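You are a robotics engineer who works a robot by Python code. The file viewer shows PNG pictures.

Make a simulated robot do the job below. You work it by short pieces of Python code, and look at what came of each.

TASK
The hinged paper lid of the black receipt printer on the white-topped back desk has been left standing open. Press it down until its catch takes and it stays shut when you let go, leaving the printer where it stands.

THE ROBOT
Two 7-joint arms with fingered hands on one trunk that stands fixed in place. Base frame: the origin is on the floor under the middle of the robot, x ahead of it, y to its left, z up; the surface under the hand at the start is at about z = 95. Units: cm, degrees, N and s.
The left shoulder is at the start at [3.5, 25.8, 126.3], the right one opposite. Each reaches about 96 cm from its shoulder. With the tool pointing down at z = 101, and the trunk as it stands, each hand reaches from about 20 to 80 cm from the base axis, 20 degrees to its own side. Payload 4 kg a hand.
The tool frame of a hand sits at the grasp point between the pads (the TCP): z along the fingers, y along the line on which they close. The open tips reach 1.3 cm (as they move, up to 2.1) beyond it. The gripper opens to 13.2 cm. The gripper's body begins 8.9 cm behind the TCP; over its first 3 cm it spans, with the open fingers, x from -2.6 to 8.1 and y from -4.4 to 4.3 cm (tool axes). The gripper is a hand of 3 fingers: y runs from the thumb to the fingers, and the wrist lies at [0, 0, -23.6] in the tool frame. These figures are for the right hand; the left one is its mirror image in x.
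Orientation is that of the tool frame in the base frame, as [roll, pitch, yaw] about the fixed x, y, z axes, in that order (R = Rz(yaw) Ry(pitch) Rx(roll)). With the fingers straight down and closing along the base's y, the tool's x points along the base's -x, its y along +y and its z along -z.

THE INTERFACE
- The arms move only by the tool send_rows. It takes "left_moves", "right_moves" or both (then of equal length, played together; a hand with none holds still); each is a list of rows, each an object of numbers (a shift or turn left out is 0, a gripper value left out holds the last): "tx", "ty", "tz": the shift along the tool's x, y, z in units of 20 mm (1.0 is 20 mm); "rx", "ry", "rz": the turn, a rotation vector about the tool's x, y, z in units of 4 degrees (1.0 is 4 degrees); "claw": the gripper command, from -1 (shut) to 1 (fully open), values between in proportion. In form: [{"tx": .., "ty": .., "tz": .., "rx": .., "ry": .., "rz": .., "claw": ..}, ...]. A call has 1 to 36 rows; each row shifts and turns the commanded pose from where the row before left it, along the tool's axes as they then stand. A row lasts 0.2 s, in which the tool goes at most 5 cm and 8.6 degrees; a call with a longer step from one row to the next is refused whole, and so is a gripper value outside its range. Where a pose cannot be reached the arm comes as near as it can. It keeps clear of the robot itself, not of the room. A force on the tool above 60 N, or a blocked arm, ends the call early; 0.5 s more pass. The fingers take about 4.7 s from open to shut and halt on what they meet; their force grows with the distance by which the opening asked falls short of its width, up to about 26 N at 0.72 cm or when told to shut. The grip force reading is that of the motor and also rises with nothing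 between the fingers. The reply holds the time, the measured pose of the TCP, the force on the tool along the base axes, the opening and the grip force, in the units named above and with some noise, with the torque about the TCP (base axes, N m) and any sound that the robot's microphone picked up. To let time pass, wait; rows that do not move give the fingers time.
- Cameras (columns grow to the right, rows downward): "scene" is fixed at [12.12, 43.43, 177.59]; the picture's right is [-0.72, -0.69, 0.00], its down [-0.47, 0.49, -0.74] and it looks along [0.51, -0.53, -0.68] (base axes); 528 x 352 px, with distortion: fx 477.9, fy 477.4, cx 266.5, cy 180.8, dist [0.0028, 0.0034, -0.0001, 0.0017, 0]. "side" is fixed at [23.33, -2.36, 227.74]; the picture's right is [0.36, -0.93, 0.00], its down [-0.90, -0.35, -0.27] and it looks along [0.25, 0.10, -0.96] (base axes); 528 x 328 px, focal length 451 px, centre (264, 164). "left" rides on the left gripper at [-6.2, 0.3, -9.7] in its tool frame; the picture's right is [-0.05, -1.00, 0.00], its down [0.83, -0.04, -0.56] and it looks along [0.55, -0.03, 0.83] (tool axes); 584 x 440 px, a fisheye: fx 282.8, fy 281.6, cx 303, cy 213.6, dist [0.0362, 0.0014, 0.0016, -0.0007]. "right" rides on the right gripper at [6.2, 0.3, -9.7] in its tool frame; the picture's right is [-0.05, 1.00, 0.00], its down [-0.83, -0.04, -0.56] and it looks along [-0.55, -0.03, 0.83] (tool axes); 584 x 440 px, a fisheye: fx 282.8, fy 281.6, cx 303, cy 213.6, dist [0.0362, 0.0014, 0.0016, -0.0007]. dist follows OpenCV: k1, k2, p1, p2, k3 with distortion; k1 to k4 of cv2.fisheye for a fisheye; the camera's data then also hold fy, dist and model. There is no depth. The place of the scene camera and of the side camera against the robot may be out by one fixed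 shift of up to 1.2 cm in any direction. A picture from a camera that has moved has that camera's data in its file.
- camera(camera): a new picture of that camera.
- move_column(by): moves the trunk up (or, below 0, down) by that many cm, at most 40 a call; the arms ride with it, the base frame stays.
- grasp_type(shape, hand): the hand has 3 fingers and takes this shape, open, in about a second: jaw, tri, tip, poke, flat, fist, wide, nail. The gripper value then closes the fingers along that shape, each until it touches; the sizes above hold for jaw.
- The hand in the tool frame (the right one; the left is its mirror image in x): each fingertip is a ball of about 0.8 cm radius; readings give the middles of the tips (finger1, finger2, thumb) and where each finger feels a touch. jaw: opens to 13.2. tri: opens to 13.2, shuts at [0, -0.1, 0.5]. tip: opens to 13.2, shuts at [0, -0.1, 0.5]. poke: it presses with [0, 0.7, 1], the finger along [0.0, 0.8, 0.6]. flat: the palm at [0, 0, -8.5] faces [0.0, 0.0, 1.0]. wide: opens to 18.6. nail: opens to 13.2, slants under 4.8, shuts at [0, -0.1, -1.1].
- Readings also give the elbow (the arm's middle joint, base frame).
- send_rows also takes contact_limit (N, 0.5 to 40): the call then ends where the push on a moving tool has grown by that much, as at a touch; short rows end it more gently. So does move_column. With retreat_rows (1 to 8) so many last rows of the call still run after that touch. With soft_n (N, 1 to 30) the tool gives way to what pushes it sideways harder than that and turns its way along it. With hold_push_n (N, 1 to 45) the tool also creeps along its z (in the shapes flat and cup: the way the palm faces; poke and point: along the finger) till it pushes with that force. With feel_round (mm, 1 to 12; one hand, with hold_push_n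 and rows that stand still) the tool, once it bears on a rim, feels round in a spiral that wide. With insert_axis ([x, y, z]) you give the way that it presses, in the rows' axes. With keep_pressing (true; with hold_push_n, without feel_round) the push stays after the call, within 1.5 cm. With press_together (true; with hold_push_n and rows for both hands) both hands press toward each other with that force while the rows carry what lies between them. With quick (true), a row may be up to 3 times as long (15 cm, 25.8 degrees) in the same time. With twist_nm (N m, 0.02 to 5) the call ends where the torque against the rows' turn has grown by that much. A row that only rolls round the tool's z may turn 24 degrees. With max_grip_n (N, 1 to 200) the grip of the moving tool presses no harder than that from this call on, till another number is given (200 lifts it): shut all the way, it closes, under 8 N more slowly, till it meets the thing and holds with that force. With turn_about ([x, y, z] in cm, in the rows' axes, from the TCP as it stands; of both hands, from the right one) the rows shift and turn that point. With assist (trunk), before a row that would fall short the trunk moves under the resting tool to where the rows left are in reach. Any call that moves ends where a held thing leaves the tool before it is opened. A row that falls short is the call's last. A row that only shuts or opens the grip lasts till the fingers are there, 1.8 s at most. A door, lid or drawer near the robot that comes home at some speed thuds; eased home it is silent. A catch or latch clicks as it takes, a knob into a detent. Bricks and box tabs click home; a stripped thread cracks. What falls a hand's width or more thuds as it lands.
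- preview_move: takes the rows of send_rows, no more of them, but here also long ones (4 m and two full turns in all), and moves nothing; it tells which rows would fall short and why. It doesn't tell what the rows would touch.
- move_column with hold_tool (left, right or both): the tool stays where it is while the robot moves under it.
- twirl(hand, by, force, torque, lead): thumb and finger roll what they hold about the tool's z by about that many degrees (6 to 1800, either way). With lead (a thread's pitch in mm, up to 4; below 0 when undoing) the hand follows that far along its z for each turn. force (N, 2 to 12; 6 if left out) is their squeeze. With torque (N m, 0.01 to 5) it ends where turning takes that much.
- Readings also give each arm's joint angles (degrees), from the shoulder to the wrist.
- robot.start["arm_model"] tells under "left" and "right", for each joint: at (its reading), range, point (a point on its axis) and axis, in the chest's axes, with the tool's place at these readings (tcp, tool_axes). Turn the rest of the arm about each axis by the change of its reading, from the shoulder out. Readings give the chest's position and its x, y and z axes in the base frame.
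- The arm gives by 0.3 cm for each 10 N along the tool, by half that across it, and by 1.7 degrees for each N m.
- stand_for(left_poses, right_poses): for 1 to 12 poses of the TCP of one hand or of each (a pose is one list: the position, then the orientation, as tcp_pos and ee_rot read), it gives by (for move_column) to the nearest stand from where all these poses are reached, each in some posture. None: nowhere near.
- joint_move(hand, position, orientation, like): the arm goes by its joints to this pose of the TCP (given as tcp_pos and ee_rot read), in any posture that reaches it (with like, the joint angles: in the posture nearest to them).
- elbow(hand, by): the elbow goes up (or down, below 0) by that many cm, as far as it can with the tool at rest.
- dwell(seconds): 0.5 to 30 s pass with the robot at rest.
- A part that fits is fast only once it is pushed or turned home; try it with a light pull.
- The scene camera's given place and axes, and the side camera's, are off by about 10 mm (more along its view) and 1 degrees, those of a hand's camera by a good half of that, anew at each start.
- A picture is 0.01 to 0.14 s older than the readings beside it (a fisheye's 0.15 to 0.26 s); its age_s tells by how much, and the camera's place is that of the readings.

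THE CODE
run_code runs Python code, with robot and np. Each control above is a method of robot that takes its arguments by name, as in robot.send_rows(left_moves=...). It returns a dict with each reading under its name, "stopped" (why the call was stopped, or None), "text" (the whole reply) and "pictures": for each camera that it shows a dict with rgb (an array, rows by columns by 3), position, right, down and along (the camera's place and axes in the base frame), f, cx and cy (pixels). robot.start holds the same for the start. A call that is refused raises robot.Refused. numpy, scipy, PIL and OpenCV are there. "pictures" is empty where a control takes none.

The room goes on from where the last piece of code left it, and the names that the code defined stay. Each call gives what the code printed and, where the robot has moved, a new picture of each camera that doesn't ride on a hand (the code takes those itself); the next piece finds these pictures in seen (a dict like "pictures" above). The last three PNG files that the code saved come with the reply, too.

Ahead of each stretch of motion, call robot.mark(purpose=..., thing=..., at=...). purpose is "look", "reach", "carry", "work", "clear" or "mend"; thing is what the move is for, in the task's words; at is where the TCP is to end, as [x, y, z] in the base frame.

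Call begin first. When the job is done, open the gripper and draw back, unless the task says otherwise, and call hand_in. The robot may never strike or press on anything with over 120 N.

Request:
begin()

```text
The code runs in /workdir/runs/start0.
t: 0.0
left_tcp_pos: [55.54, 34.32, 132.6]
left_ee_rot: [180.0, 0.0, -180.0]
left_wrist_force: [-0.6, 0.0, 0.2]
left_ft_torque: [-0.04, -0.01, -0.02]
left_opening: 13.21
left_finger_force: 0.1
left_shape: jaw
left_fingertips: [[-1.29, 7.4, 0.54], [1.23, 7.41, 0.49], [-0.04, -7.53, 0.37]]
left_joint angles: [-24.8, 141.4, 46.4, 84.5, 132.7, -97.0, 120.6]
left_elbow: [19.08, 45.31, 149.63]
right_tcp_pos: [55.33, -12.05, 134.66]
right_ee_rot: [-180.0, -0.2, -180.0]
right_wrist_force: [1.3, 0.6, 0.1]
right_ft_torque: [0.01, -0.03, -0.03]
right_opening: 13.19
right_finger_force: 0.0
right_shape: jaw
right_fingertips: [[1.13, 7.28, 0.49], [-1.1, 7.37, 0.47], [-0.07, -7.49, 0.42]]
right_joint angles: [122.8, 23.6, -86.6, 60.1, -73.5, 115.2, 131.0]
right_elbow: [31.99, -36.45, 141.99]
trunk travel left (down, up): [-29.2, 16.9]
chest position: [-0.03, 0.12, 126.58]
chest axes: [[0.9969, -0.0001, -0.0789], [0.0, 1.0, -0.0007], [0.0789, 0.0007, 0.9969]]
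at 0 s; pictures: scene, side
```

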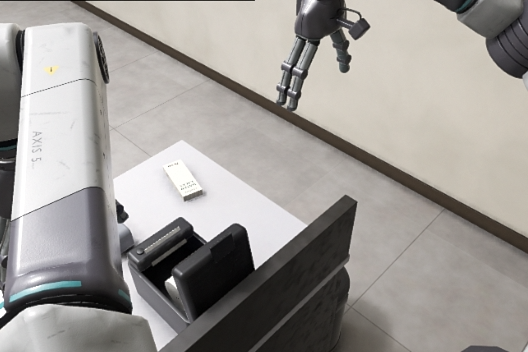

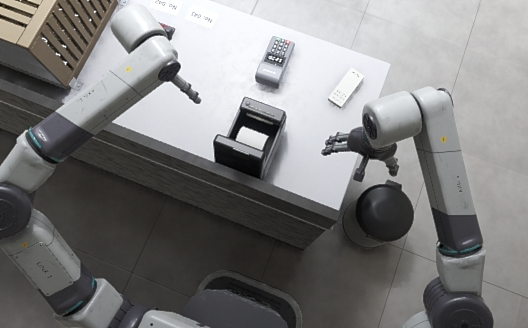

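```python
from PIL import Image
import cv2
def save(p,name,s=2,crop=None):
    im=Image.fromarray(p['rgb'])
    if crop: im=im.crop(crop)
    im=im.resize((im.width*s,im.height*s),Image.BICUBIC); im.save(name)
print(robot.start.keys())
P={}
for c in ['scene','side','left','right']:
    r=robot.camera(camera=c); P[c]=r['pictures'][c]
    print(c,{k:v for k,v in P[c].items() if k!='rgb'})
save(P['left'],'l.png');save(P['right'],'r.png');save(P['side'],'side.png',7,(180,70,340,220))
print(robot.start['arm_model'])
```

```text
dict_keys(['stopped', 'text', 't', 'left_tcp_pos', 'left_ee_rot', 'left_wrist_force', 'left_ft_torque', 'left_opening', 'left_finger_force', 'left_shape', 'left_fingertips', 'left_joint angles', 'left_elbow', 'right_tcp_pos', 'right_ee_rot', 'right_wrist_force', 'right_ft_torque', 'right_opening', 'right_finger_force', 'right_shape', 'right_fingertips', 'right_joint angles', 'right_elbow', 'trunk travel left (down, up)', 'chest position', 'chest axes', 'pictures', 'arm_model'])
scene {'position': array([ 12.12,  43.43, 177.59]), 'right': array([-0.7202, -0.6937,  0.    ]), 'down': array([-0.4695,  0.4874, -0.7363]), 'along': array([ 0.5108, -0.5303, -0.6767]), 'f': 477.9, 'cx': 266.5, 'cy': 180.8, 'fy': 477.4, 'dist': array([ 0.0028,  0.0034, -0.0001,  0.0017,  0.    ]), 'model': 'radial', 'age_s': 0.073}
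side {'position': array([ 23.33,  -2.36, 227.74]), 'right': array([ 0.3646, -0.9312,  0.    ]), 'down': array([-0.8972, -0.3513, -0.2675]), 'along': array([ 0.2491,  0.0975, -0.9635]), 'f': 450.6, 'cx': 264.0, 'cy': 164.0, 'age_s': 0.074}
left {'position': array([ 61.95,  34.76, 142.43]), 'right': array([ 5.350e-02, -9.986e-01,  6.000e-04]), 'down': array([-0.8304, -0.0441,  0.5555]), 'along': array([-0.5546, -0.0302, -0.8316]), 'f': 282.8, 'cx': 303.0, 'cy': 213.6, 'fy': 281.6, 'dist': array([ 0.0362,  0.0014,  0.0016, -0.0007]), 'model': 'fisheye', 'age_s': 0.245}
right {'position': array([ 49.01, -11.44, 144.51]), 'right': array([5.110e-02, 9.987e-01, 2.000e-04]), 'down': array([ 0.831 , -0.0426,  0.5546]), 'along': array([ 0.5539, -0.0281, -0.8321]), 'f': 282.8, 'cx': 303.0, 'cy': 213.6, 'fy': 281.6, 'dist': array([ 0.0362,  0.0014,  0.0016, -0.0007]), 'model': 'fisheye', 'age_s': 0.177}
{'left': {'at': [-24.8, 141.41, 46.41, 84.52, 132.7, -96.98, 120.55], 'range': [[-66.0, 170.0], [-23.0, 147.0], [-147.0, 147.0], [2.0, 144.0], [-164.0, 164.0], [-115.0, 115.0], [-172.0, 172.0]], 'point': [[3.51, 18.38, 0.08], [3.51, 25.73, 0.08], [6.83, 32.08, 7.33], [17.12, 45.12, 24.63], [27.94, 41.24, 29.1], [52.56, 34.08, 34.21], [53.01, 34.09, 28.72]], 'axis': [[0.0001, -1.0, -0.0007], [0.9094, 0.0003, -0.416], [-0.3251, -0.6232, -0.7112], [0.4797, 0.5394, -0.692], [-0.8423, 0.5041, -0.1909], [-0.506, -0.8615, -0.0424], [-0.0821, -0.0008, 0.9966]], 'slides': [False, False, False, False, False, False, False], 'tcp': [54.5, 34.1, 10.65], 'tool_axes': [[-0.9966, -0.0007, -0.0821], [-0.0007, 1.0, 0.0007], [0.0821, 0.0008, -0.9966]]}, 'right': {'at': [122.76, 23.58, -86.59, 60.11, -73.52, 115.21, 131.04], 'range': [[-66.0, 170.0], [-23.0, 147.0], [-147.0, 147.0], [2.0, 144.0], [-164.0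, 164.0], [-115.0, 115.0], [-172.0, 172.0]], 'point': [[3.52, -18.55, 0.05], [3.52, -25.9, 0.05], [11.35, -29.98, 5.13], [30.58, -36.62, 17.83], [39.9, -32.08, 24.5], [51.98, -12.13, 36.33], [52.43, -12.13, 30.85]], 'axis': [[0.0001, -1.0, -0.0007], [0.5444, 0.0006, -0.8388], [0.7688, -0.4004, 0.4986], [-0.5634, -0.0551, 0.8244], [0.6455, 0.5935, 0.4808], [-0.6543, 0.7544, -0.0527], [0.0815, 0.001, -0.9967]], 'slides': [False, False, False, False, False, False, False], 'tcp': [53.91, -12.11, 12.77], 'tool_axes': [[-0.9967, 0.0002, -0.0815], [0.0001, 1.0, 0.001], [0.0815, 0.001, -0.9967]]}}
at 0 s; pictures: l.png, r.png, side.png
```

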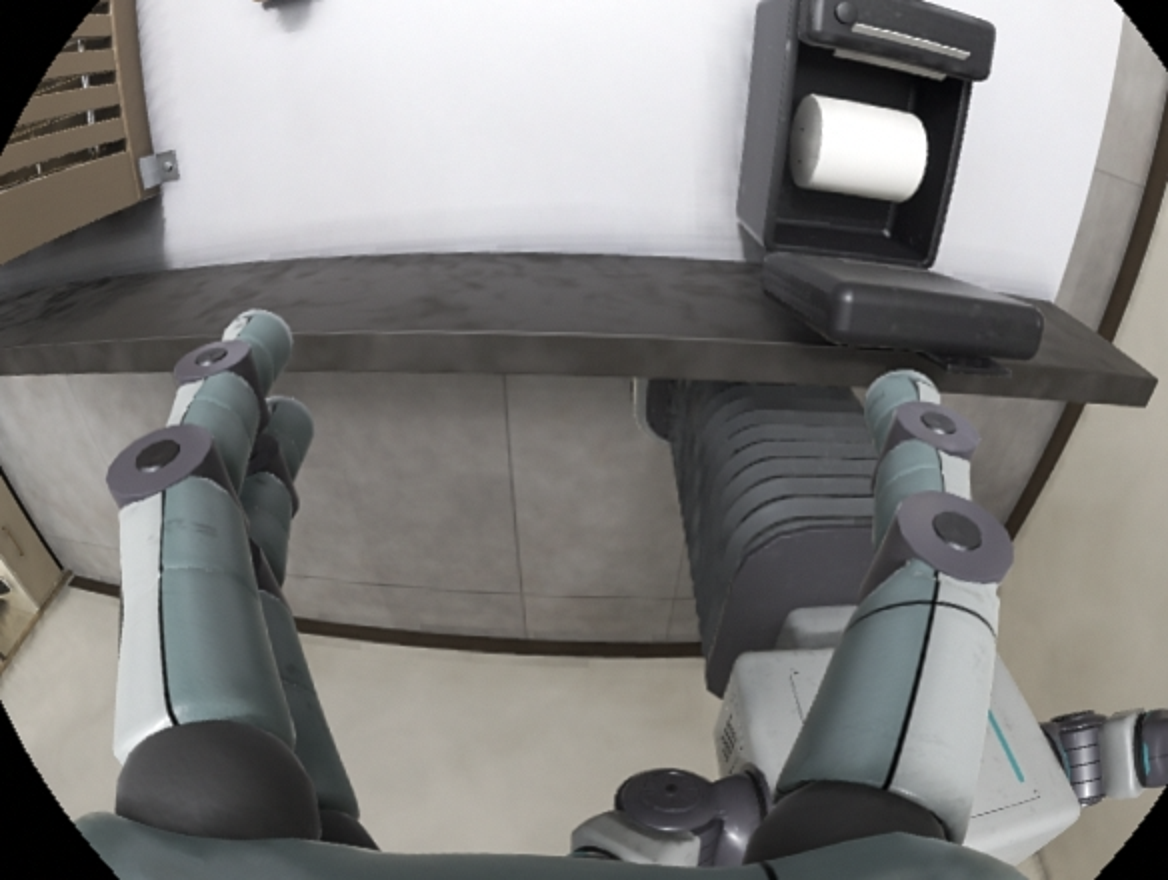

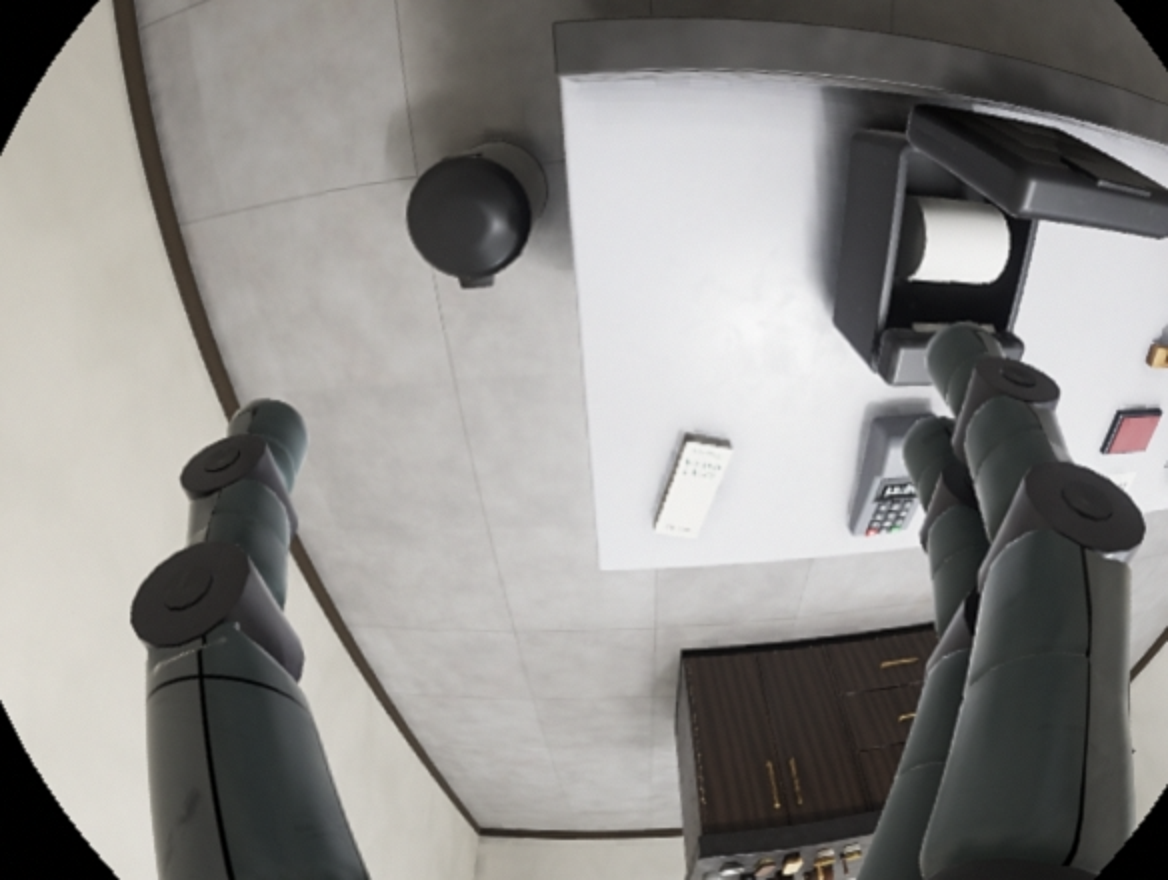

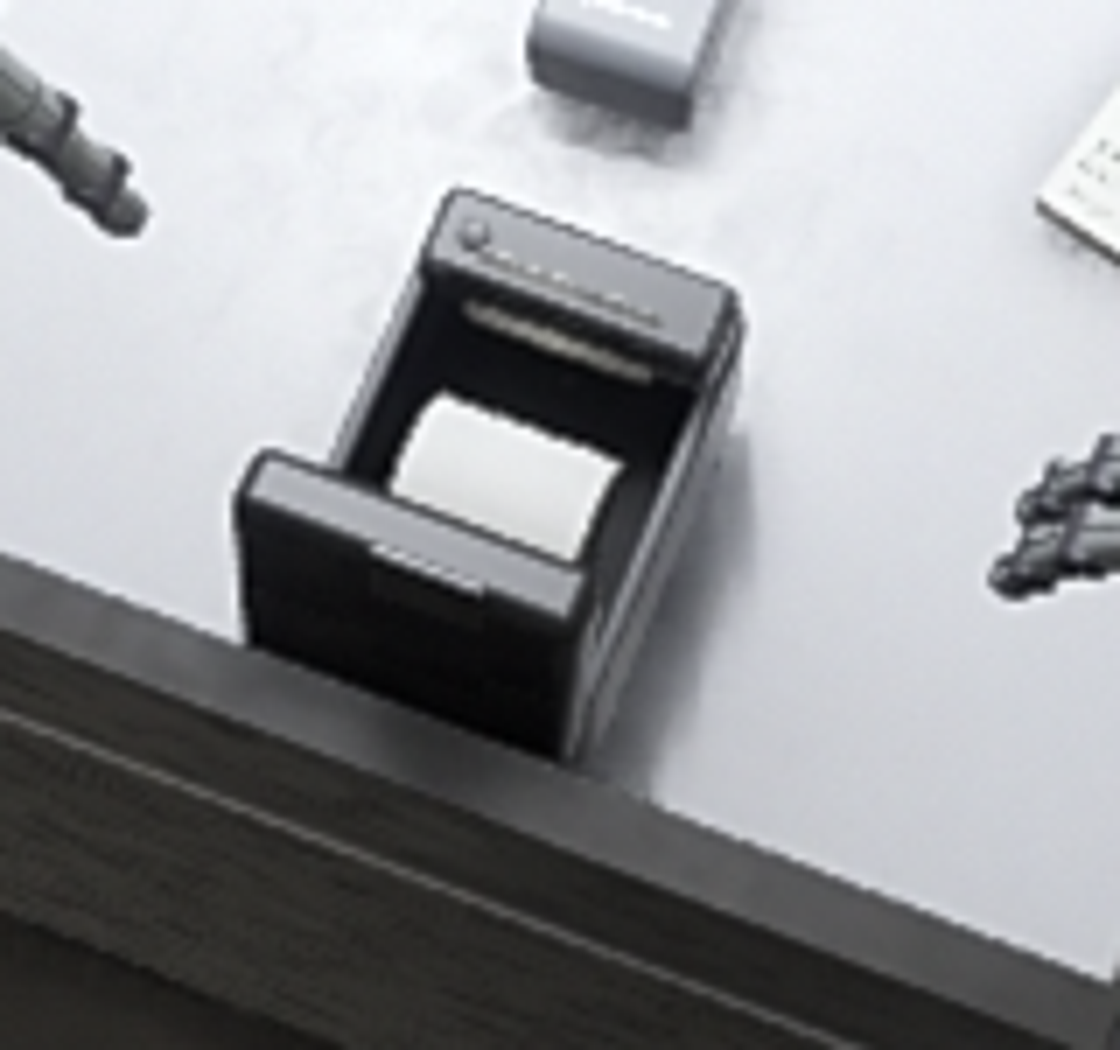

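```python
def saveg(p,name,s,crop,g=0.6):
    a=(255*(p['rgb']/255.)**g).astype(np.uint8)
    im=Image.fromarray(a).crop(crop)
    im=im.resize((im.width*s,im.height*s),Image.BICUBIC); im.save(name)
saveg(P['scene'],'scene.png',7,(115,200,275,345))
saveg(P['left'],'l.png',5,(350,0,584,210))
saveg(P['right'],'r.png',6,(400,20,584,210))
```

```text
at 0 s; pictures: scene.png, l.png, r.png
```

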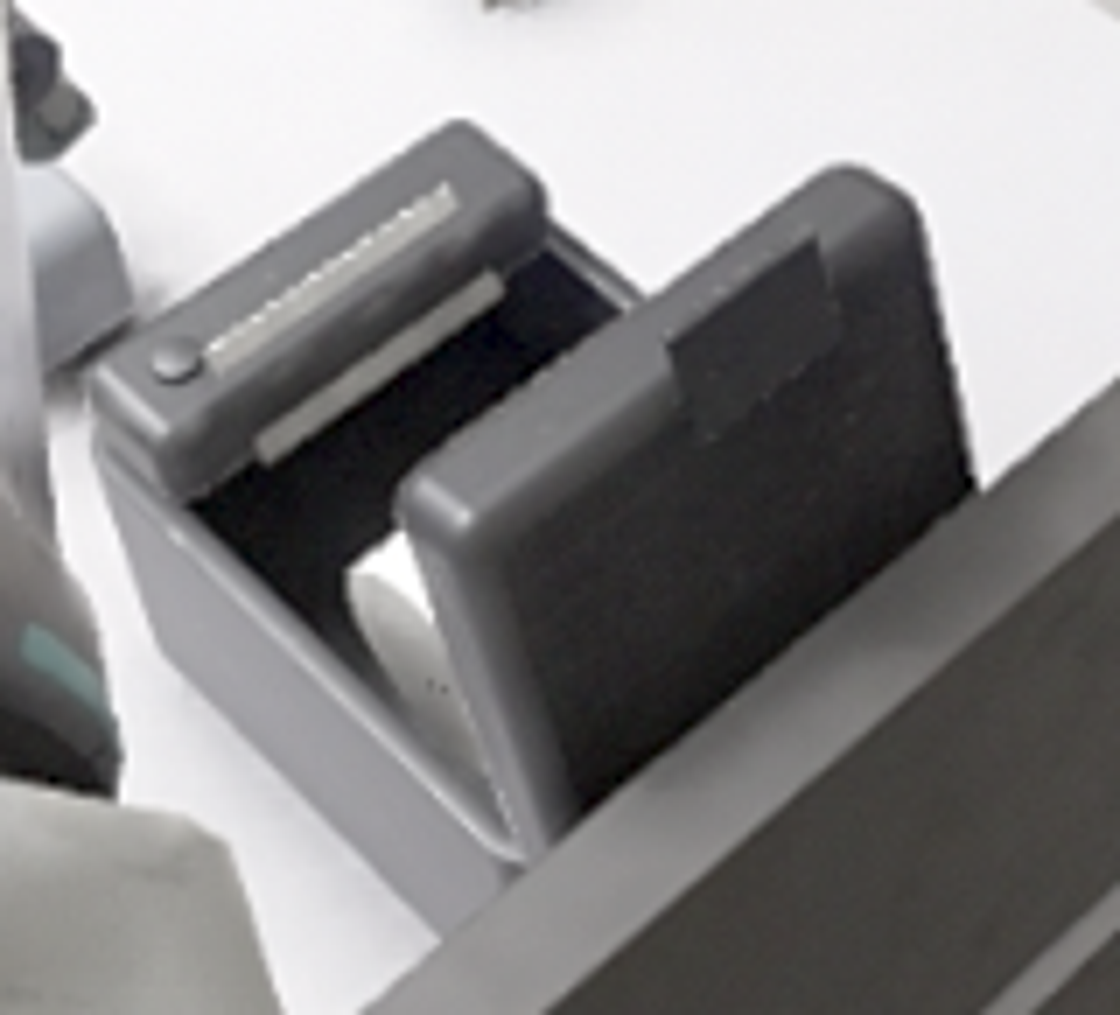

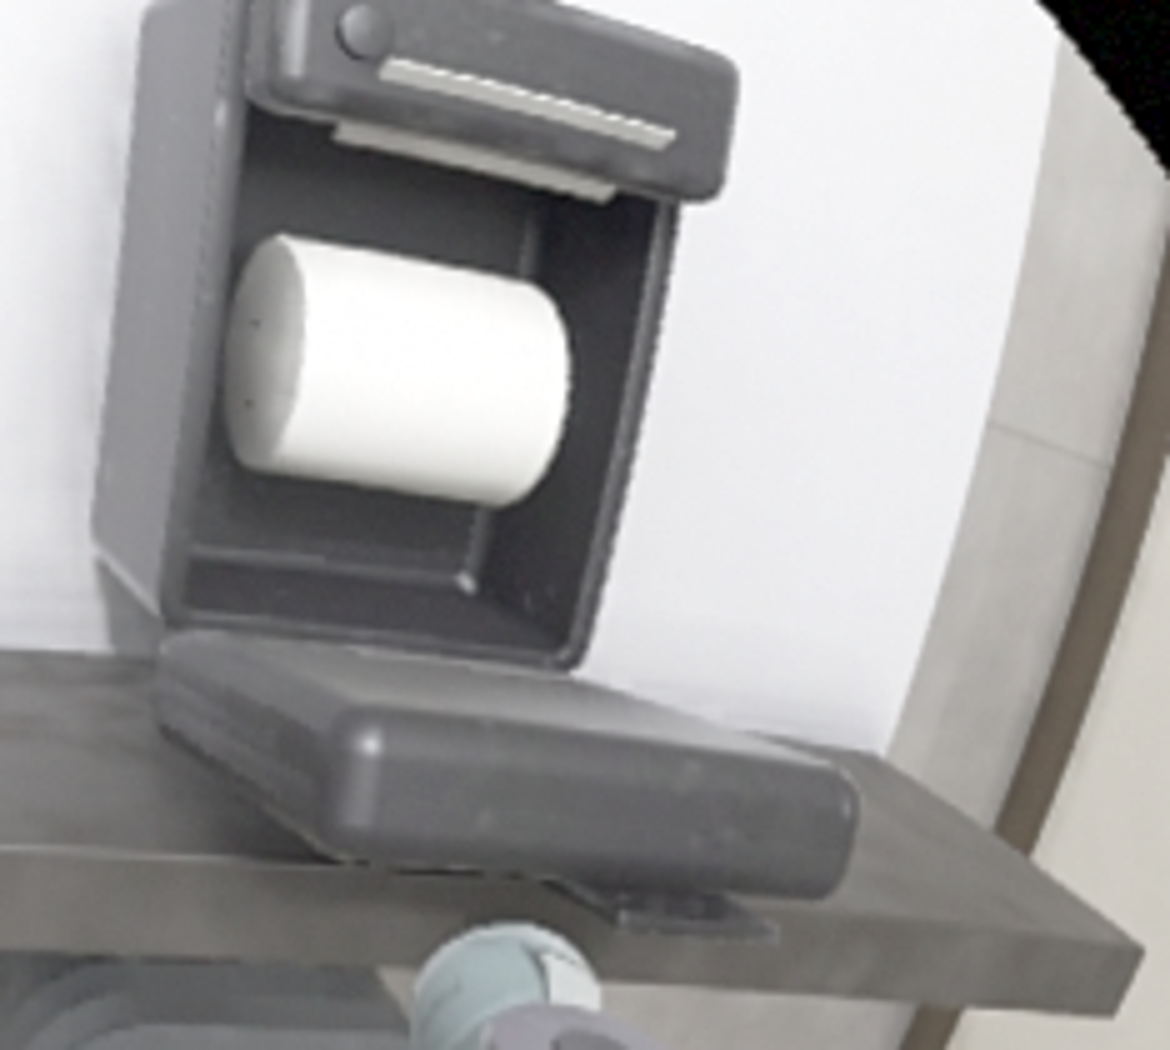

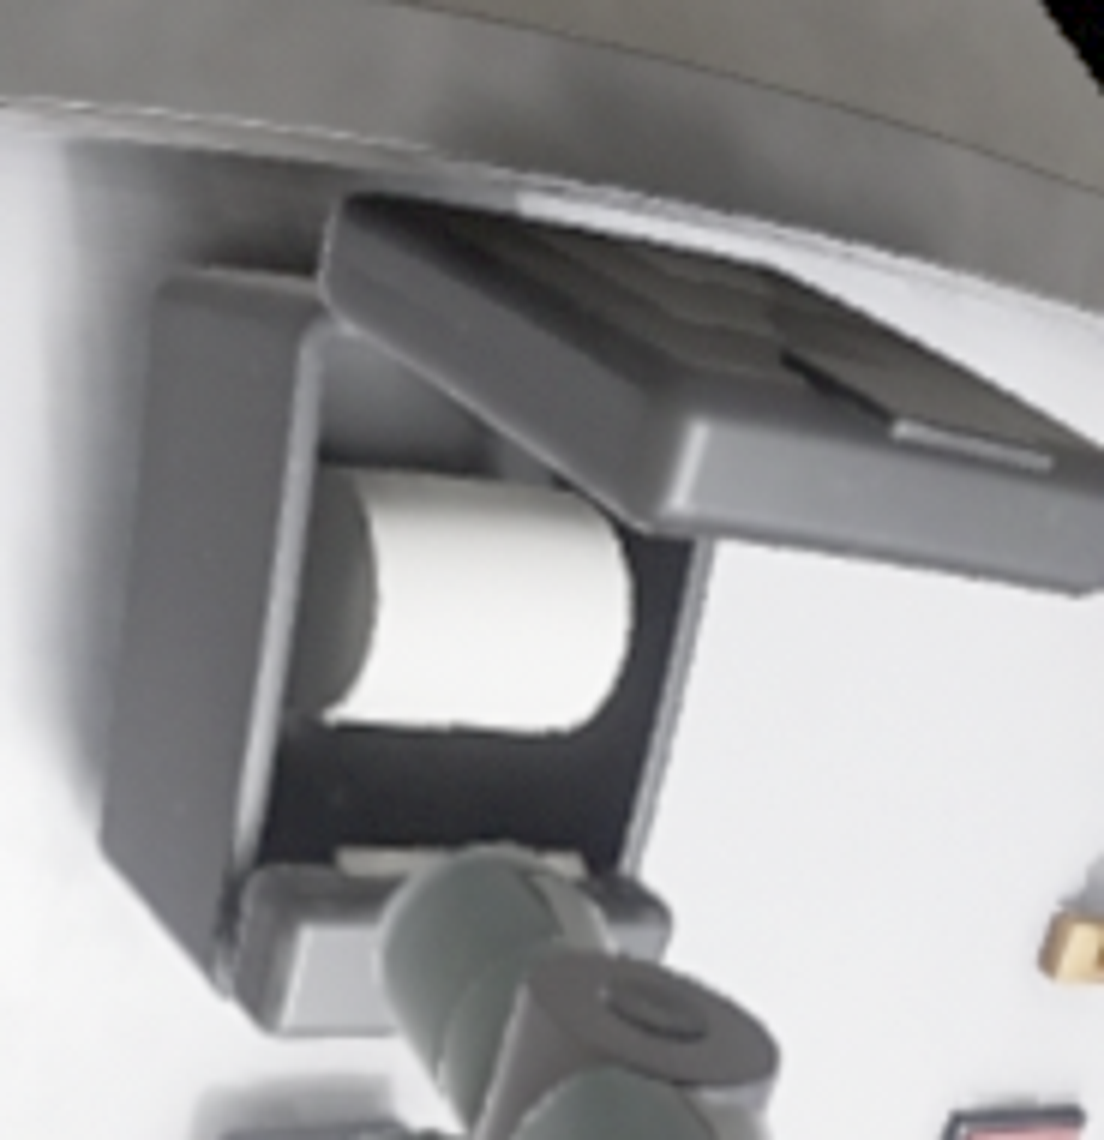

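```python
def ray(p,u,v):
    K=np.array([[p['f'],0,p['cx']],[0,p.get('fy',p['f']),p['cy']],[0,0,1.]])
    pt=np.array([[[u,v]]],float)
    if p.get('model')=='fisheye': x,y=cv2.fisheye.undistortPoints(pt,K,np.array(p['dist']))[0,0]
    elif 'dist' in p: x,y=cv2.undistortPoints(pt,K,np.array(p['dist']))[0,0]
    else: x,y=(u-p['cx'])/p['f'],(v-p['cy'])/p['f']
    d=x*p['right']+y*p['down']+p['along']; return np.array(p['position']),d/np.linalg.norm(d)
def proj(p,X):
    X=np.atleast_2d(X)-p['position']
    c=np.stack([X@p['right'],X@p['down'],X@p['along']],1)
    if p.get('model')=='fisheye':
        r=np.hypot(c[:,0],c[:,1]); th=np.arctan2(r,c[:,2]); k=p['dist']
        td=th*(1+k[0]*th**2+k[1]*th**4+k[2]*th**6+k[3]*th**8)
        x=c[:,0]/r*td;y=c[:,1]/r*td
    else: x=c[:,0]/c[:,2];y=c[:,1]/c[:,2]
    return np.stack([p['cx']+p['f']*x,p['cy']+p.get('fy',p['f'])*y],1)
def tri(rays):
    A=np.zeros((3,3));b=np.zeros(3)
    for o,d in rays:
        M=np.eye(3)-np.outer(d,d);A+=M;b+=M@o
    X=np.linalg.solve(A,b)
    return X,[round(float(np.linalg.norm(np.cross(X-o,d))),2) for o,d in rays]
C={'scene':(7,115,200),'left':(5,350,0),'right':(6,400,20),'side':(7,180,70)}
def px(c,u,v):
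    s,a,b=C[c];return (u/s+a-0.5,v/s+b-0.5)
pts={
'tabL':dict(scene=(668,342),left=(618,925),right=(1053,462),side=(370,548)),
'tabR':dict(scene=(815,235),left=(775,937),right=(895,428),side=(487,592)),
'tabRlow':dict(scene=(842,330),right=(785,352)),
'button':dict(scene=(175,358),left=(368,28),side=(473,233)),
'tearR':dict(scene=(448,185),left=(678,132),side=(662,320)),
'barL':dict(scene=(258,445),left=(335,130),side=(465,310),right=(583,855)),
'barR':dict(scene=(497,278),left=(612,192),side=(652,375),right=(338,850)),
'lidTopBackL':dict(scene=(465,525),left=(355,840),side=(248,497)),
'lidTopBackR':dict(scene=(905,200),left=(835,885),side=(570,615),right=(693,420)),
'lidTopFrontL':dict(scene=(412,485),left=(368,735),side=(270,458),right=(1095,585)),
'lidTopFrontR':dict(scene=(845,168),left=(850,785),side=(583,575),right=(672,520)),
'frontTopR':dict(scene=(462,122),left=(735,65),side=(732,290),right=(280,1028)),
'frontBackR':dict(scene=(535,185),left=(718,190),side=(703,358),right=(298,928)),
'hingeR':dict(left=(575,665),right=(315,325)),
'hingeL':dict(left=(170,620),scene=(515,865)),
'rimR':dict(left=(672,205),right=(245,870),scene=(548,232)),
'rimL':dict(left=(235,110),right=(632,875),scene=(170,510)),
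}
X={}
for n,d in pts.items():
    X[n],e=tri([ray(P[c],*px(c,*uv)) for c,uv in d.items()])
    s=''
    if 'left' in d and 'right' in d:
        s=tri([ray(P[c],*px(c,*d[c])) for c in ['left','right']])
    print(n,X[n].round(1),e,s)
print('partition top far corner',tri([ray(P['left'],*px('left',1143,950)),ray(P['right'],278,37),ray(P['scene'],346,195),ray(P['side'],339,211)]))
print('partition top near corner',tri([ray(P['left'],*px('left',1115,1015)),ray(P['right'],276,11),ray(P['scene'],357,201),ray(P['side'],335,221)]))
print('desk corner',tri([ray(P['right'],300,284.5),ray(P['scene'],182,140),ray(P['side'],390,64)]))
```

```text
tabL [ 51.3  17.  120.9] [1.28, 0.8, 0.44, 0.73] (array([ 51.39973679,  17.73566923, 120.66505062]), [0.29, 0.29])
tabR [ 51.3  12.6 120.8] [1.28, 0.83, 0.5, 0.72] (array([ 51.44049287,  13.44518052, 120.48357587]), [0.28, 0.28])
tabRlow [ 50.   11.9 118.7] [0.45, 0.45] 
button [ 68.7  20.4 108.1] [1.35, 0.86, 0.78] 
tearR [ 68.2  11.7 108.2] [1.39, 0.81, 0.75] 
barL [ 66.1  20.  106.3] [1.4, 1.04, 0.74, 0.4] (array([ 66.1875316 ,  20.85431467, 105.47683697]), [0.13, 0.13])
barR [ 66.2  11.9 106. ] [1.41, 0.96, 0.81, 0.51] (array([ 66.34032012,  12.56609124, 105.25679736]), [0.2, 0.2])
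lidTopBackL [ 52.   22.1 118.6] [1.15, 0.65, 0.82] 
lidTopBackR [ 51.9   9.6 118.9] [1.52, 0.86, 0.9, 0.42] (array([ 52.08266174,  10.38087043, 118.5527511 ]), [0.2, 0.2])
lidTopFrontL [ 53.8  22.3 118.6] [1.2, 0.81, 0.64, 0.41] (array([ 53.88633641,  23.04876911, 118.36110289]), [0.22, 0.22])
lidTopFrontR [ 53.9   9.8 118.5] [1.59, 1.03, 0.68, 0.55] (array([ 54.17033507,  10.66258485, 118.09145751]), [0.36, 0.36])
frontTopR [ 70.3   9.9 108. ] [1.61, 1.0, 0.72, 0.44] (array([ 70.55310523,  10.67167043, 107.38365037]), [0.07, 0.07])
frontBackR [ 67.1   9.8 108. ] [1.56, 0.9, 0.79, 0.32] (array([ 67.28958955,  10.52667994, 107.44543176]), [0.12, 0.12])
hingeR [ 52.5   9.9 104.6] [0.23, 0.23] (array([ 52.50253166,   9.93276331, 104.57733335]), [0.23, 0.23])
hingeL [ 52.2  22.  103.9] [0.8, 0.8] 
rimR [ 66.6   9.4 105.4] [1.02, 0.31, 1.19] (array([ 66.85732086,  10.10210188, 104.72198598]), [0.12, 0.12])
rimL [ 66.3  22.5 105.7] [1.03, 0.3, 1.13] (array([ 66.5939561 ,  23.29355249, 105.08338221]), [0.22, 0.22])
partition top far corner (array([ 48.10402384, -14.17776192, 111.85492747]), [0.94, 0.3, 1.6, 0.95])
partition top near corner (array([ 45.35608996, -14.11516763, 112.06169887]), [1.07, 0.4, 1.54, 0.96])
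desk corner (array([101.77219313, -14.99402775,  97.27403796]), [0.22, 0.85, 0.91])
at 0 s; pictures: none, as the robot has not moved
```

```python
from scipy.spatial.transform import Rotation as Rot
from scipy.optimize import least_squares
S=robot.start
def pose(r,h): return np.array(r[h+'_tcp_pos']),Rot.from_euler('xyz',r[h+'_ee_rot'],degrees=True)
obs={n:{c:px(c,*uv) for c,uv in d.items()} for n,d in pts.items()}
obs['partFar']=dict(left=px('left',1143,950),right=(278,37),scene=(346,195),side=(339,211))
obs['partNear']=dict(left=px('left',1115,1015),right=(276,11),scene=(357,201),side=(335,221))
obs['deskC']=dict(right=(300,284.5),scene=(182,140),side=(390,64))
names=list(obs);cams=['scene','side','left','right']
X0=np.array([tri([ray(P[c],*uv) for c,uv in obs[n].items()])[0] for n in names])
pl,Rl=pose(S,'left');pr,Rr=pose(S,'right')
TL=pl+Rl.apply(S['left_fingertips']);TR=pr+Rr.apply(S['right_fingertips'])
for c in cams: print(c,'L',proj(P[c],TL).round(1).tolist(),'R',proj(P[c],TR).round(1).tolist())
def adj(p,v):
    q=dict(p);R=Rot.from_rotvec(np.radians(v[3:]));q['position']=p['position']+v[:3]
    for k in['right','down','along']:q[k]=R.apply(p[k])
    return q
def res(z):
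    out=[];Q={c:adj(P[c],z[6*i:6*i+6]) for i,c in enumerate(cams)}
    for i,c in enumerate(cams):
        s=0.8 if i<2 else 0.4
        out+=list(z[6*i:6*i+6]/s)
    XX=z[24:].reshape(-1,3)
    for n,x in zip(names,XX):
        sg=2 if n[:3] in('lid','fro','hin','rim') else 0.8
        for c,uv in obs[n].items(): out+=list((proj(Q[c],x)[0]-uv)/sg)
    return np.array(out)
sol=least_squares(res,np.r_[np.zeros(24),X0.ravel()],loss='soft_l1')
print(sol.x[:24].reshape(4,6).round(2),np.sqrt(np.mean(sol.fun**2)))
XB=dict(zip(names,sol.x[24:].reshape(-1,3)))
for n in names: print(n,XB[n].round(1))
saveg(P['scene'],'scene.png',8,(260,20,380,125));saveg(P['side'],'side.png',8,(310,115,410,190))
```

```text
scene L [[-5.2, 283.2], [4.3, 296.1], [113.5, 218.6]] R [[286.1, 110.3], [275.5, 105.1], [337.0, 73.4]]
side L [[140.1, 78.3], [135.2, 87.4], [196.6, 104.3]] R [[326.3, 155.6], [329.3, 146.3], [393.4, 174.6]]
left L [[140.5, 173.0], [151.8, 219.8], [462.0, 213.1]] R [[682.0, 248.3], [693.0, 230.9], [711.9, 238.4]]
right L [[704.8, 193.6], [712.5, 177.4], [677.7, 184.7]] R [[459.5, 175.2], [450.9, 216.7], [142.0, 212.7]]
[[ 0.55  0.28 -0.2   0.39  0.09  0.62]
 [-0.11  0.12  0.6  -0.41  0.3   0.87]
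 [-0.14 -0.17  0.37 -0.55  0.17 -0.65]
 [ 0.04  0.06 -0.67  0.27 -0.3   0.18]] 0.4799492081384036
tabL [ 51.1  17.2 120.9]
tabR [ 51.2  12.8 120.8]
tabRlow [ 50.5  12.7 117.8]
button [ 68.2  20.7 108.6]
tearR [ 67.6  12.2 108.9]
barL [ 65.9  20.3 106.2]
barR [ 66.   12.1 106.1]
lidTopBackL [ 51.6  22.5 119. ]
lidTopBackR [ 51.8   9.8 119. ]
lidTopFrontL [ 53.6  22.5 118.5]
lidTopFrontR [ 53.8  10.  118.5]
frontTopR [ 70.   10.2 108.1]
frontBackR [ 66.8  10.1 108.1]
hingeR [ 52.3   9.5 105.4]
hingeL [ 52.1  22.8 105.3]
rimR [ 66.4   9.7 105.7]
rimL [ 66.2  22.8 105.7]
partFar [ 48.1 -13.8 112.4]
partNear [ 45.4 -13.8 112.5]
deskC [103.5 -14.5  95.3]
at 0 s; pictures: scene.png, side.png
```

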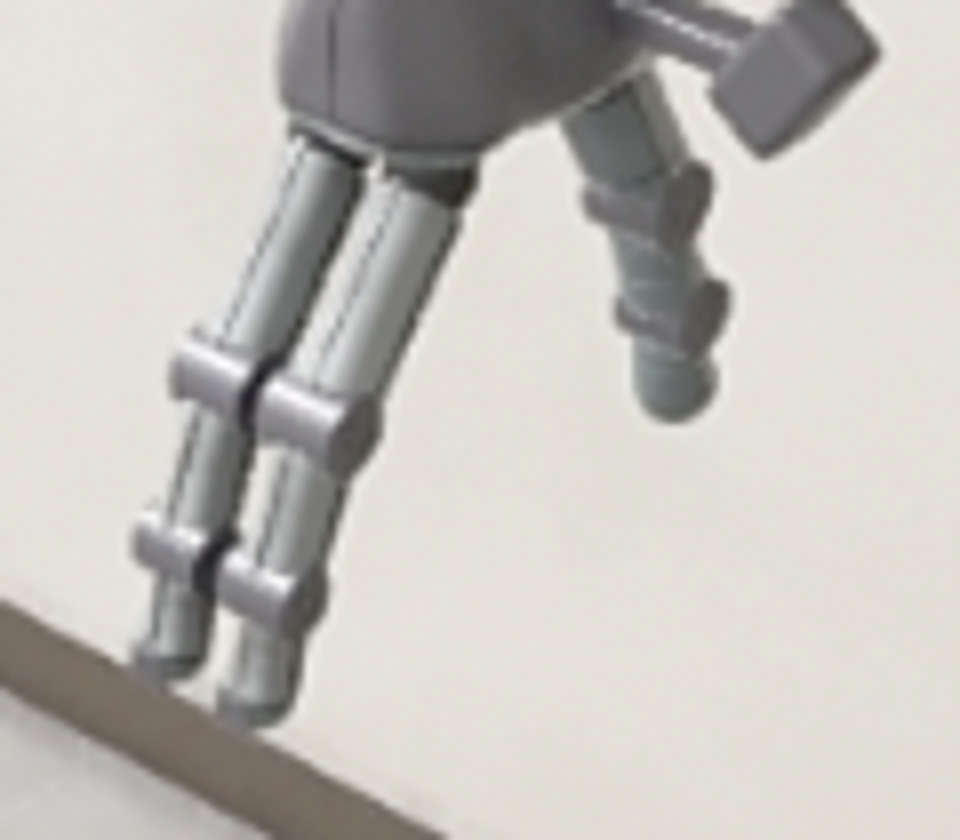

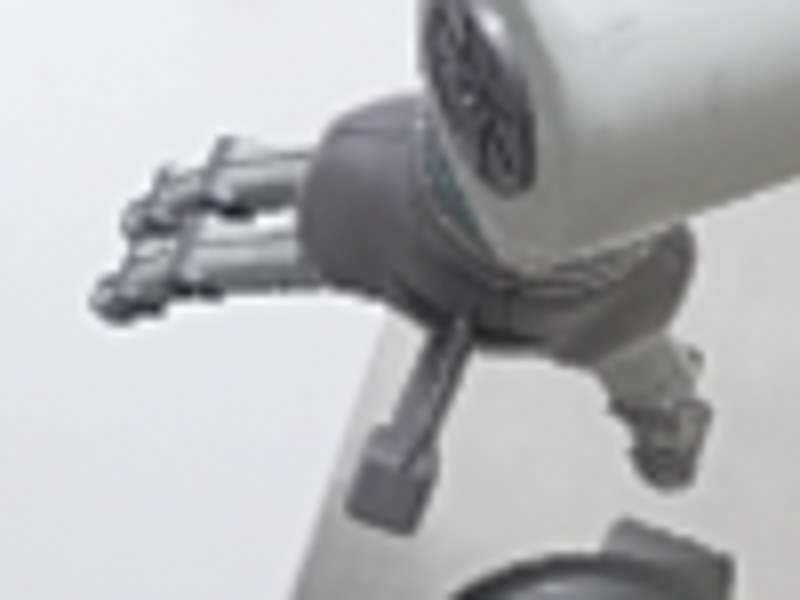

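```python
known=[('scene',TR[0],(291.4,106.6)),('scene',TR[1],(280.5,101)),('scene',TR[2],(343.9,67.6)),
('side',TR[0],(324.1,151.6)),('side',TR[1],(327.4,141.8)),('side',TR[2],(393,172.6)),('side',TL[2],(196.9,99.9))]
def res2(z):
    out=list(res(z));Q={c:adj(P[c],z[6*i:6*i+6]) for i,c in enumerate(cams)}
    for c,x,uv in known: out+=list((proj(Q[c],x)[0]-uv)/1.0)
    return np.array(out)
sol=least_squares(res2,sol.x,loss='soft_l1')
print(sol.x[:24].reshape(4,6).round(2),np.sqrt(np.mean(sol.fun**2)))
XB=dict(zip(names,sol.x[24:].reshape(-1,3)))
for n in names: print(n,XB[n].round(1))
Q={c:adj(P[c],sol.x[6*i:6*i+6]) for i,c in enumerate(cams)}
def onz(p,uv,z):
    o,d=ray(p,*uv);return o+d*(z-o[2])/d[2]
zp=XB['partFar'][2]
print('partition near printer',onz(Q['side'],px('side',400,700),zp),onz(Q['side'],px('side',375,765),zp),onz(Q['scene'],px('scene',700,715),zp),onz(Q['left'],px('left',200,852),zp))
Rdown=Rot.from_matrix(np.diag([-1,1,-1.]))
def Rt(t): return Rot.from_euler('y',-t,degrees=True)*Rdown   # fingers lean forward by t
print(Rt(20).apply([0,0,1]))
def rows(p0,R0,poses,claw=None):
    out=[]
    for i,(p,R) in enumerate(poses):
        d=R0.inv().apply(np.array(p)-p0)/2;w=np.degrees((R0.inv()*R).as_rotvec())/4
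        r=dict(tx=d[0],ty=d[1],tz=d[2],rx=w[0],ry=w[1],rz=w[2]);r={k:float(v) for k,v in r.items()}
        if claw is not None:r['claw']=float(claw if np.isscalar(claw) else claw[i])
        out.append(r);p0=np.array(p);R0=R
    return out
test=[([48,20,126],Rt(15)),([47.5,15.5,117],Rt(20)),([55,15.5,117.5],Rt(15)),([61,15.5,114],Rt(6)),([64,15.5,109],Rt(0)),([62,18,125],Rt(0))]
print(robot.preview_move(left_moves=rows(pl,Rl,test))['text'])
print(robot.preview_move(right_moves=rows(pr,Rr,test))['text'])
```

```text
[[ 0.45 -0.22 -0.27  0.65  0.07  0.39]
 [-0.16 -0.29  0.48 -0.35  0.39  0.66]
 [-0.22 -0.65  0.25 -0.36  0.17 -0.85]
 [-0.14 -0.23 -0.84  0.11 -0.19  0.04]] 0.5472854845796358
tabL [ 51.   16.8 120.6]
tabR [ 51.   12.5 120.6]
tabRlow [ 50.3  12.4 117.6]
button [ 68.1  20.3 108.3]
tearR [ 67.5  11.7 108.7]
barL [ 65.7  19.9 105.9]
barR [ 65.8  11.7 105.9]
lidTopBackL [ 51.5  22.1 118.8]
lidTopBackR [ 51.6   9.4 118.8]
lidTopFrontL [ 53.5  22.1 118.3]
lidTopFrontR [ 53.6   9.6 118.3]
frontTopR [ 69.8   9.7 107.9]
frontBackR [ 66.6   9.7 107.9]
hingeR [ 52.1   9.2 105.1]
hingeL [ 51.9  22.4 105.1]
rimR [ 66.2   9.3 105.4]
rimL [ 66.1  22.4 105.4]
partFar [ 47.8 -14.1 112. ]
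partNear [ 45.1 -14.1 112.2]
deskC [103.2 -15.   94.9]
partition near printer [ 48.06877593  14.88381549 112.04469734] [ 45.37843027  14.77075786 112.04469734] [ 48.05823062  19.25736744 112.04469734] [ 47.97130896  22.77675174 112.04469734]
[ 0.34202014  0.         -0.93969262]
left hand would fall short: row 5, 6 (row 5: joint 1, 2 at its end (1 is at the shoulder); short by 4.0 cm and 4.0 degrees; another posture of the arm reaches the last pose; with assist the robot looks for a place from which the rows are in reach)
left fingertips at the last pose, as now bent (base frame): [[63.2, 25.3, 124.6], [60.8, 25.3, 124.6], [62.0, 10.4, 124.7]]
right hand would fall short: row 5, 6 (row 5: joint 2 at its end (1 is at the shoulder); short by 3.4 cm and 4.0 degrees; no clear posture reaches the last pose from here; it does with the tool turned by [21.0, -21.0, 0.0] degrees about the base axes; with assist the robot looks for a place from which the rows are in reach)
right fingertips at the last pose, as now bent (base frame): [[60.6, 25.4, 124.7], [63.0, 25.4, 124.8], [61.8, 10.5, 124.8]]
at 0 s; pictures: scene, side
```

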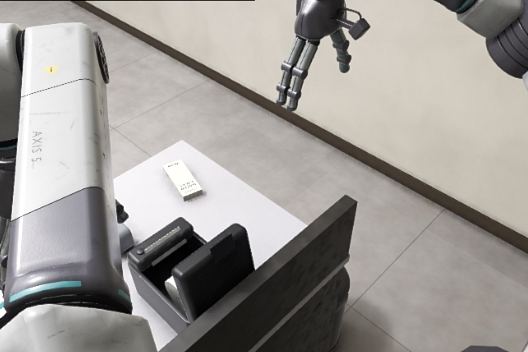

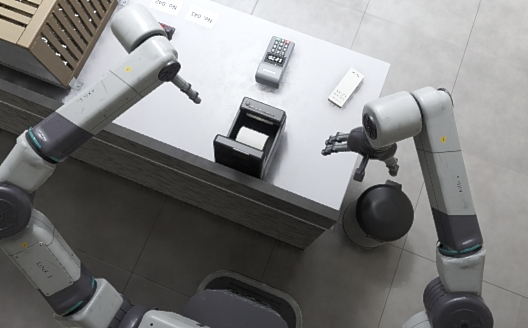

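```python
def Ro(t,side=0,yaw=0): return Rot.from_euler('y',-t,degrees=True)*Rot.from_euler('x',side,degrees=True)*Rot.from_euler('z',yaw,degrees=True)*Rdown
for t in [10,20,30]:
  for side in [0,-15]:
    for yaw in [0]:
        R=Ro(t,side,yaw)
        test=[([48,20,126],R),([47.5,15.5,117],R),([55,15.5,117.5],R),([61,15.5,114],R),([64,15.5,109],R),([64,15.5,106],R),([62,18,125],R)]
        print('L',t,side,yaw,R.apply([0,0,1]).round(2),robot.preview_move(left_moves=rows(pl,Rl,test))['text'].split('\n')[0])
        R=Ro(t,-side,yaw)
        test=[(p,R) for p,_ in test]
        print('R',t,-side,yaw,robot.preview_move(right_moves=rows(pr,Rr,test))['text'].split('\n')[0])
r=robot.preview_move(left_moves=rows(pl,Rl,test));print(r.keys())
```

```text
L 10 0 0 [ 0.17  0.   -0.98] left hand would fall short: row 6 (row 6: joint 1, 2 at its end (1 is at the shoulder); short by 1.0 cm and 0.0 degrees; another posture of the arm reaches the last pose; with assist the robot looks for a place from which the rows are in reach)
R 10 0 0 right hand would fall short: row 7 (row 7: the arm would meet the robot's body; short by 10.5 cm and 0.0 degrees; the last pose is in reach with the trunk moved by 15.0 cm; with assist the robot looks for a place from which the rows are in reach)
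L 10 -15 0 [ 0.17 -0.26 -0.95] every row is in reach
R 10 15 0 every row is in reach
L 20 0 0 [ 0.34  0.   -0.94] every row is in reach
R 20 0 0 every row is in reach
L 20 -15 0 [ 0.33 -0.26 -0.91] every row is in reach
R 20 15 0 every row is in reach
L 30 0 0 [ 0.5   0.   -0.87] left hand would fall short: row 2, 3 (row 2: joint 2, 7 at its end (1 is at the shoulder); short by 2.3 cm and 0.0 degrees; another posture of the arm reaches the last pose; with assist the robot looks for a place from which the rows are in reach)
R 30 0 0 every row is in reach
L 30 -15 0 [ 0.48 -0.26 -0.84] every row is in reach
R 30 15 0 every row is in reach
dict_keys(['stopped', 'text', 'left hand would fall short', 'left fingertips at the last pose, as now bent (base frame)', 'pictures'])
at 0 s; pictures: scene, side
```

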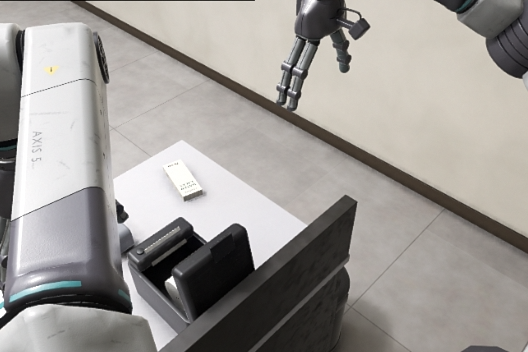

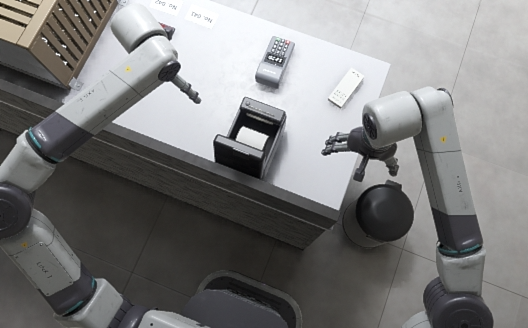

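```python
RW=Ro(15,-12)
H=np.array([51.8,15.3,105.1])
tips=np.array([[-1.2,0.8,0.5],[1.2,0.8,0.5],[0,-0.9,0.4]])
def arc(th,r=13.3,gap=0.0):
    a=np.radians(th);u=np.array([np.cos(a),0,np.sin(a)]);n=np.array([-np.sin(a),0,np.cos(a)])
    T=RW.apply(tips)
    p=H+u*r-T[0]
    need=np.array([3.3,3.0,3.0])+0.8+gap-(p+T-H)@n
    return p+n*need.max()
pre=arc(82,gap=2.0);print(pre,[arc(t).round(1) for t in (82,60,40,20,10,0)])
N=24
s=np.arange(1,N+1)/N;s=s*s*(3-2*s)
c=np.array([45.5,18,127.])
dv=(RW*Rl.inv()).as_rotvec()
path=[((1-k)**2*pl+2*k*(1-k)*c+k*k*pre,Rot.from_rotvec(dv*k)*Rl) for k in s]
full=path+[(arc(t),RW) for t in (82,70,60,50,40,30,20,10,0,-12)]
pv=robot.preview_move(left_moves=rows(pl,Rl,full))['text'];print(pv)
if pv.startswith('every row'):
    robot.mark(purpose='reach',thing='paper lid of the receipt printer',at=pre.tolist())
    r=robot.send_rows(left_moves=rows(pl,Rl,path,claw=-1));print(r['text'])
    L1=robot.camera(camera='left')['pictures']['left'];saveg(L1,'l.png',2,(0,0,584,440),0.7)
```

```text
[ 46.28162521  14.62143776 119.44200921] [array([ 48.3,  14.6, 119.2]), array([ 53.6,  14.6, 119. ]), array([ 58. ,  14.6, 117.1]), array([ 61.6,  14.6, 113.8]), array([ 62.9,  14.6, 111.8]), array([ 63.8,  14.6, 109.8])]
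every row is in reach
left fingertips at the last pose, as now bent (base frame): [[66.2, 21.6, 105.9], [63.8, 21.6, 105.3], [64.2, 7.1, 108.6]]
t: 6.1
left_tcp_pos: [46.29, 14.31, 119.62]
left_ee_rot: [-168.3, 15.2, -179.9]
left_wrist_force: [0.4, -0.2, -0.4]
left_ft_torque: [-0.02, 0.05, 0.01]
left_opening: 0.0
left_finger_force: 3.0
left_shape: jaw
left_fingertips: [[-1.15, 0.28, 0.47], [1.12, 0.16, 0.54], [0.04, -0.69, 0.28]]
left_joint angles: [-19.9, 134.4, 49.0, 131.7, 120.5, -58.1, 156.6]
left_elbow: [15.87, 48.2, 148.79]
right_tcp_pos: [55.3, -12.09, 134.65]
right_ee_rot: [-180.0, -0.2, -180.0]
right_wrist_force: [-0.3, 0.4, -0.7]
right_ft_torque: [-0.02, 0.01, 0.01]
right_opening: 13.19
right_finger_force: 0.0
right_shape: jaw
right_fingertips: [[1.13, 7.28, 0.49], [-1.1, 7.37, 0.47], [-0.07, -7.49, 0.42]]
right_joint angles: [122.8, 23.5, -86.6, 59.9, -73.5, 115.3, 130.9]
right_elbow: [31.99, -36.45, 141.99]
left joints allow a turn about the tool's z of: [330.0, -20.0]
trunk travel left (down, up): [-29.2, 16.9]
chest position: [-0.08, 0.09, 126.55]
chest axes: [[0.9969, 0.0, -0.0787], [0.0, 1.0, -0.0004], [0.0787, 0.0004, 0.9969]]
at 6 s; pictures: scene, side, l.png
```

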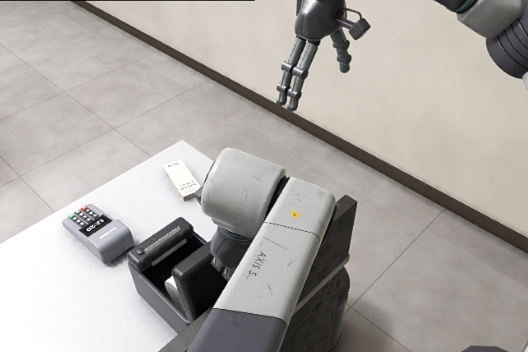

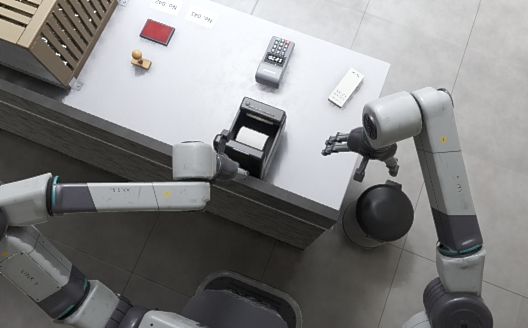

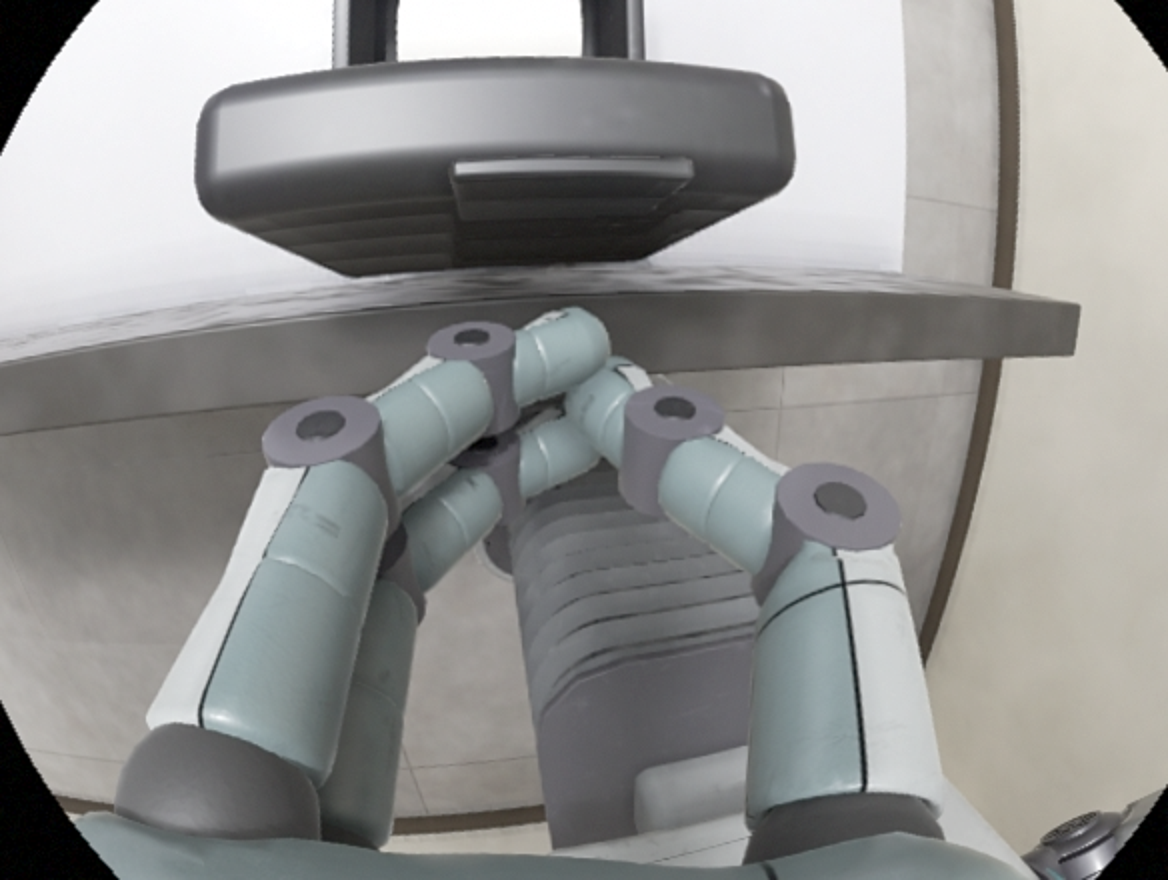

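```python
print(proj(L1,[XB['tabL'],XB['tabR'],XB['tabRlow']])*2)
for n,uv in dict(tabL=(452,172),tabR=(693,170),tabRlow=(660,212)).items():
    print(n,tri([ray(L1,uv[0]/2,uv[1]/2),ray(Q['right'],*obs[n]['right']),ray(Q['scene'],*obs[n]['scene'])]))
R1=robot.camera(camera='right')['pictures']['right'];saveg(R1,'r.png',5,(380,0,584,210))
```

```text
[[488.15547877 179.4418617 ]
 [726.72605499 184.01409973]
 [678.49734982 221.9491673 ]]
tabL (array([ 51.00091132,  17.03119522, 120.58010581]), [0.36, 0.11, 0.29])
tabR (array([ 51.08408527,  12.70594863, 120.34814937]), [0.35, 0.04, 0.34])
tabRlow (array([ 50.42768225,  12.52911031, 117.45120196]), [0.26, 0.1, 0.22])
at 6 s; pictures: r.png
```

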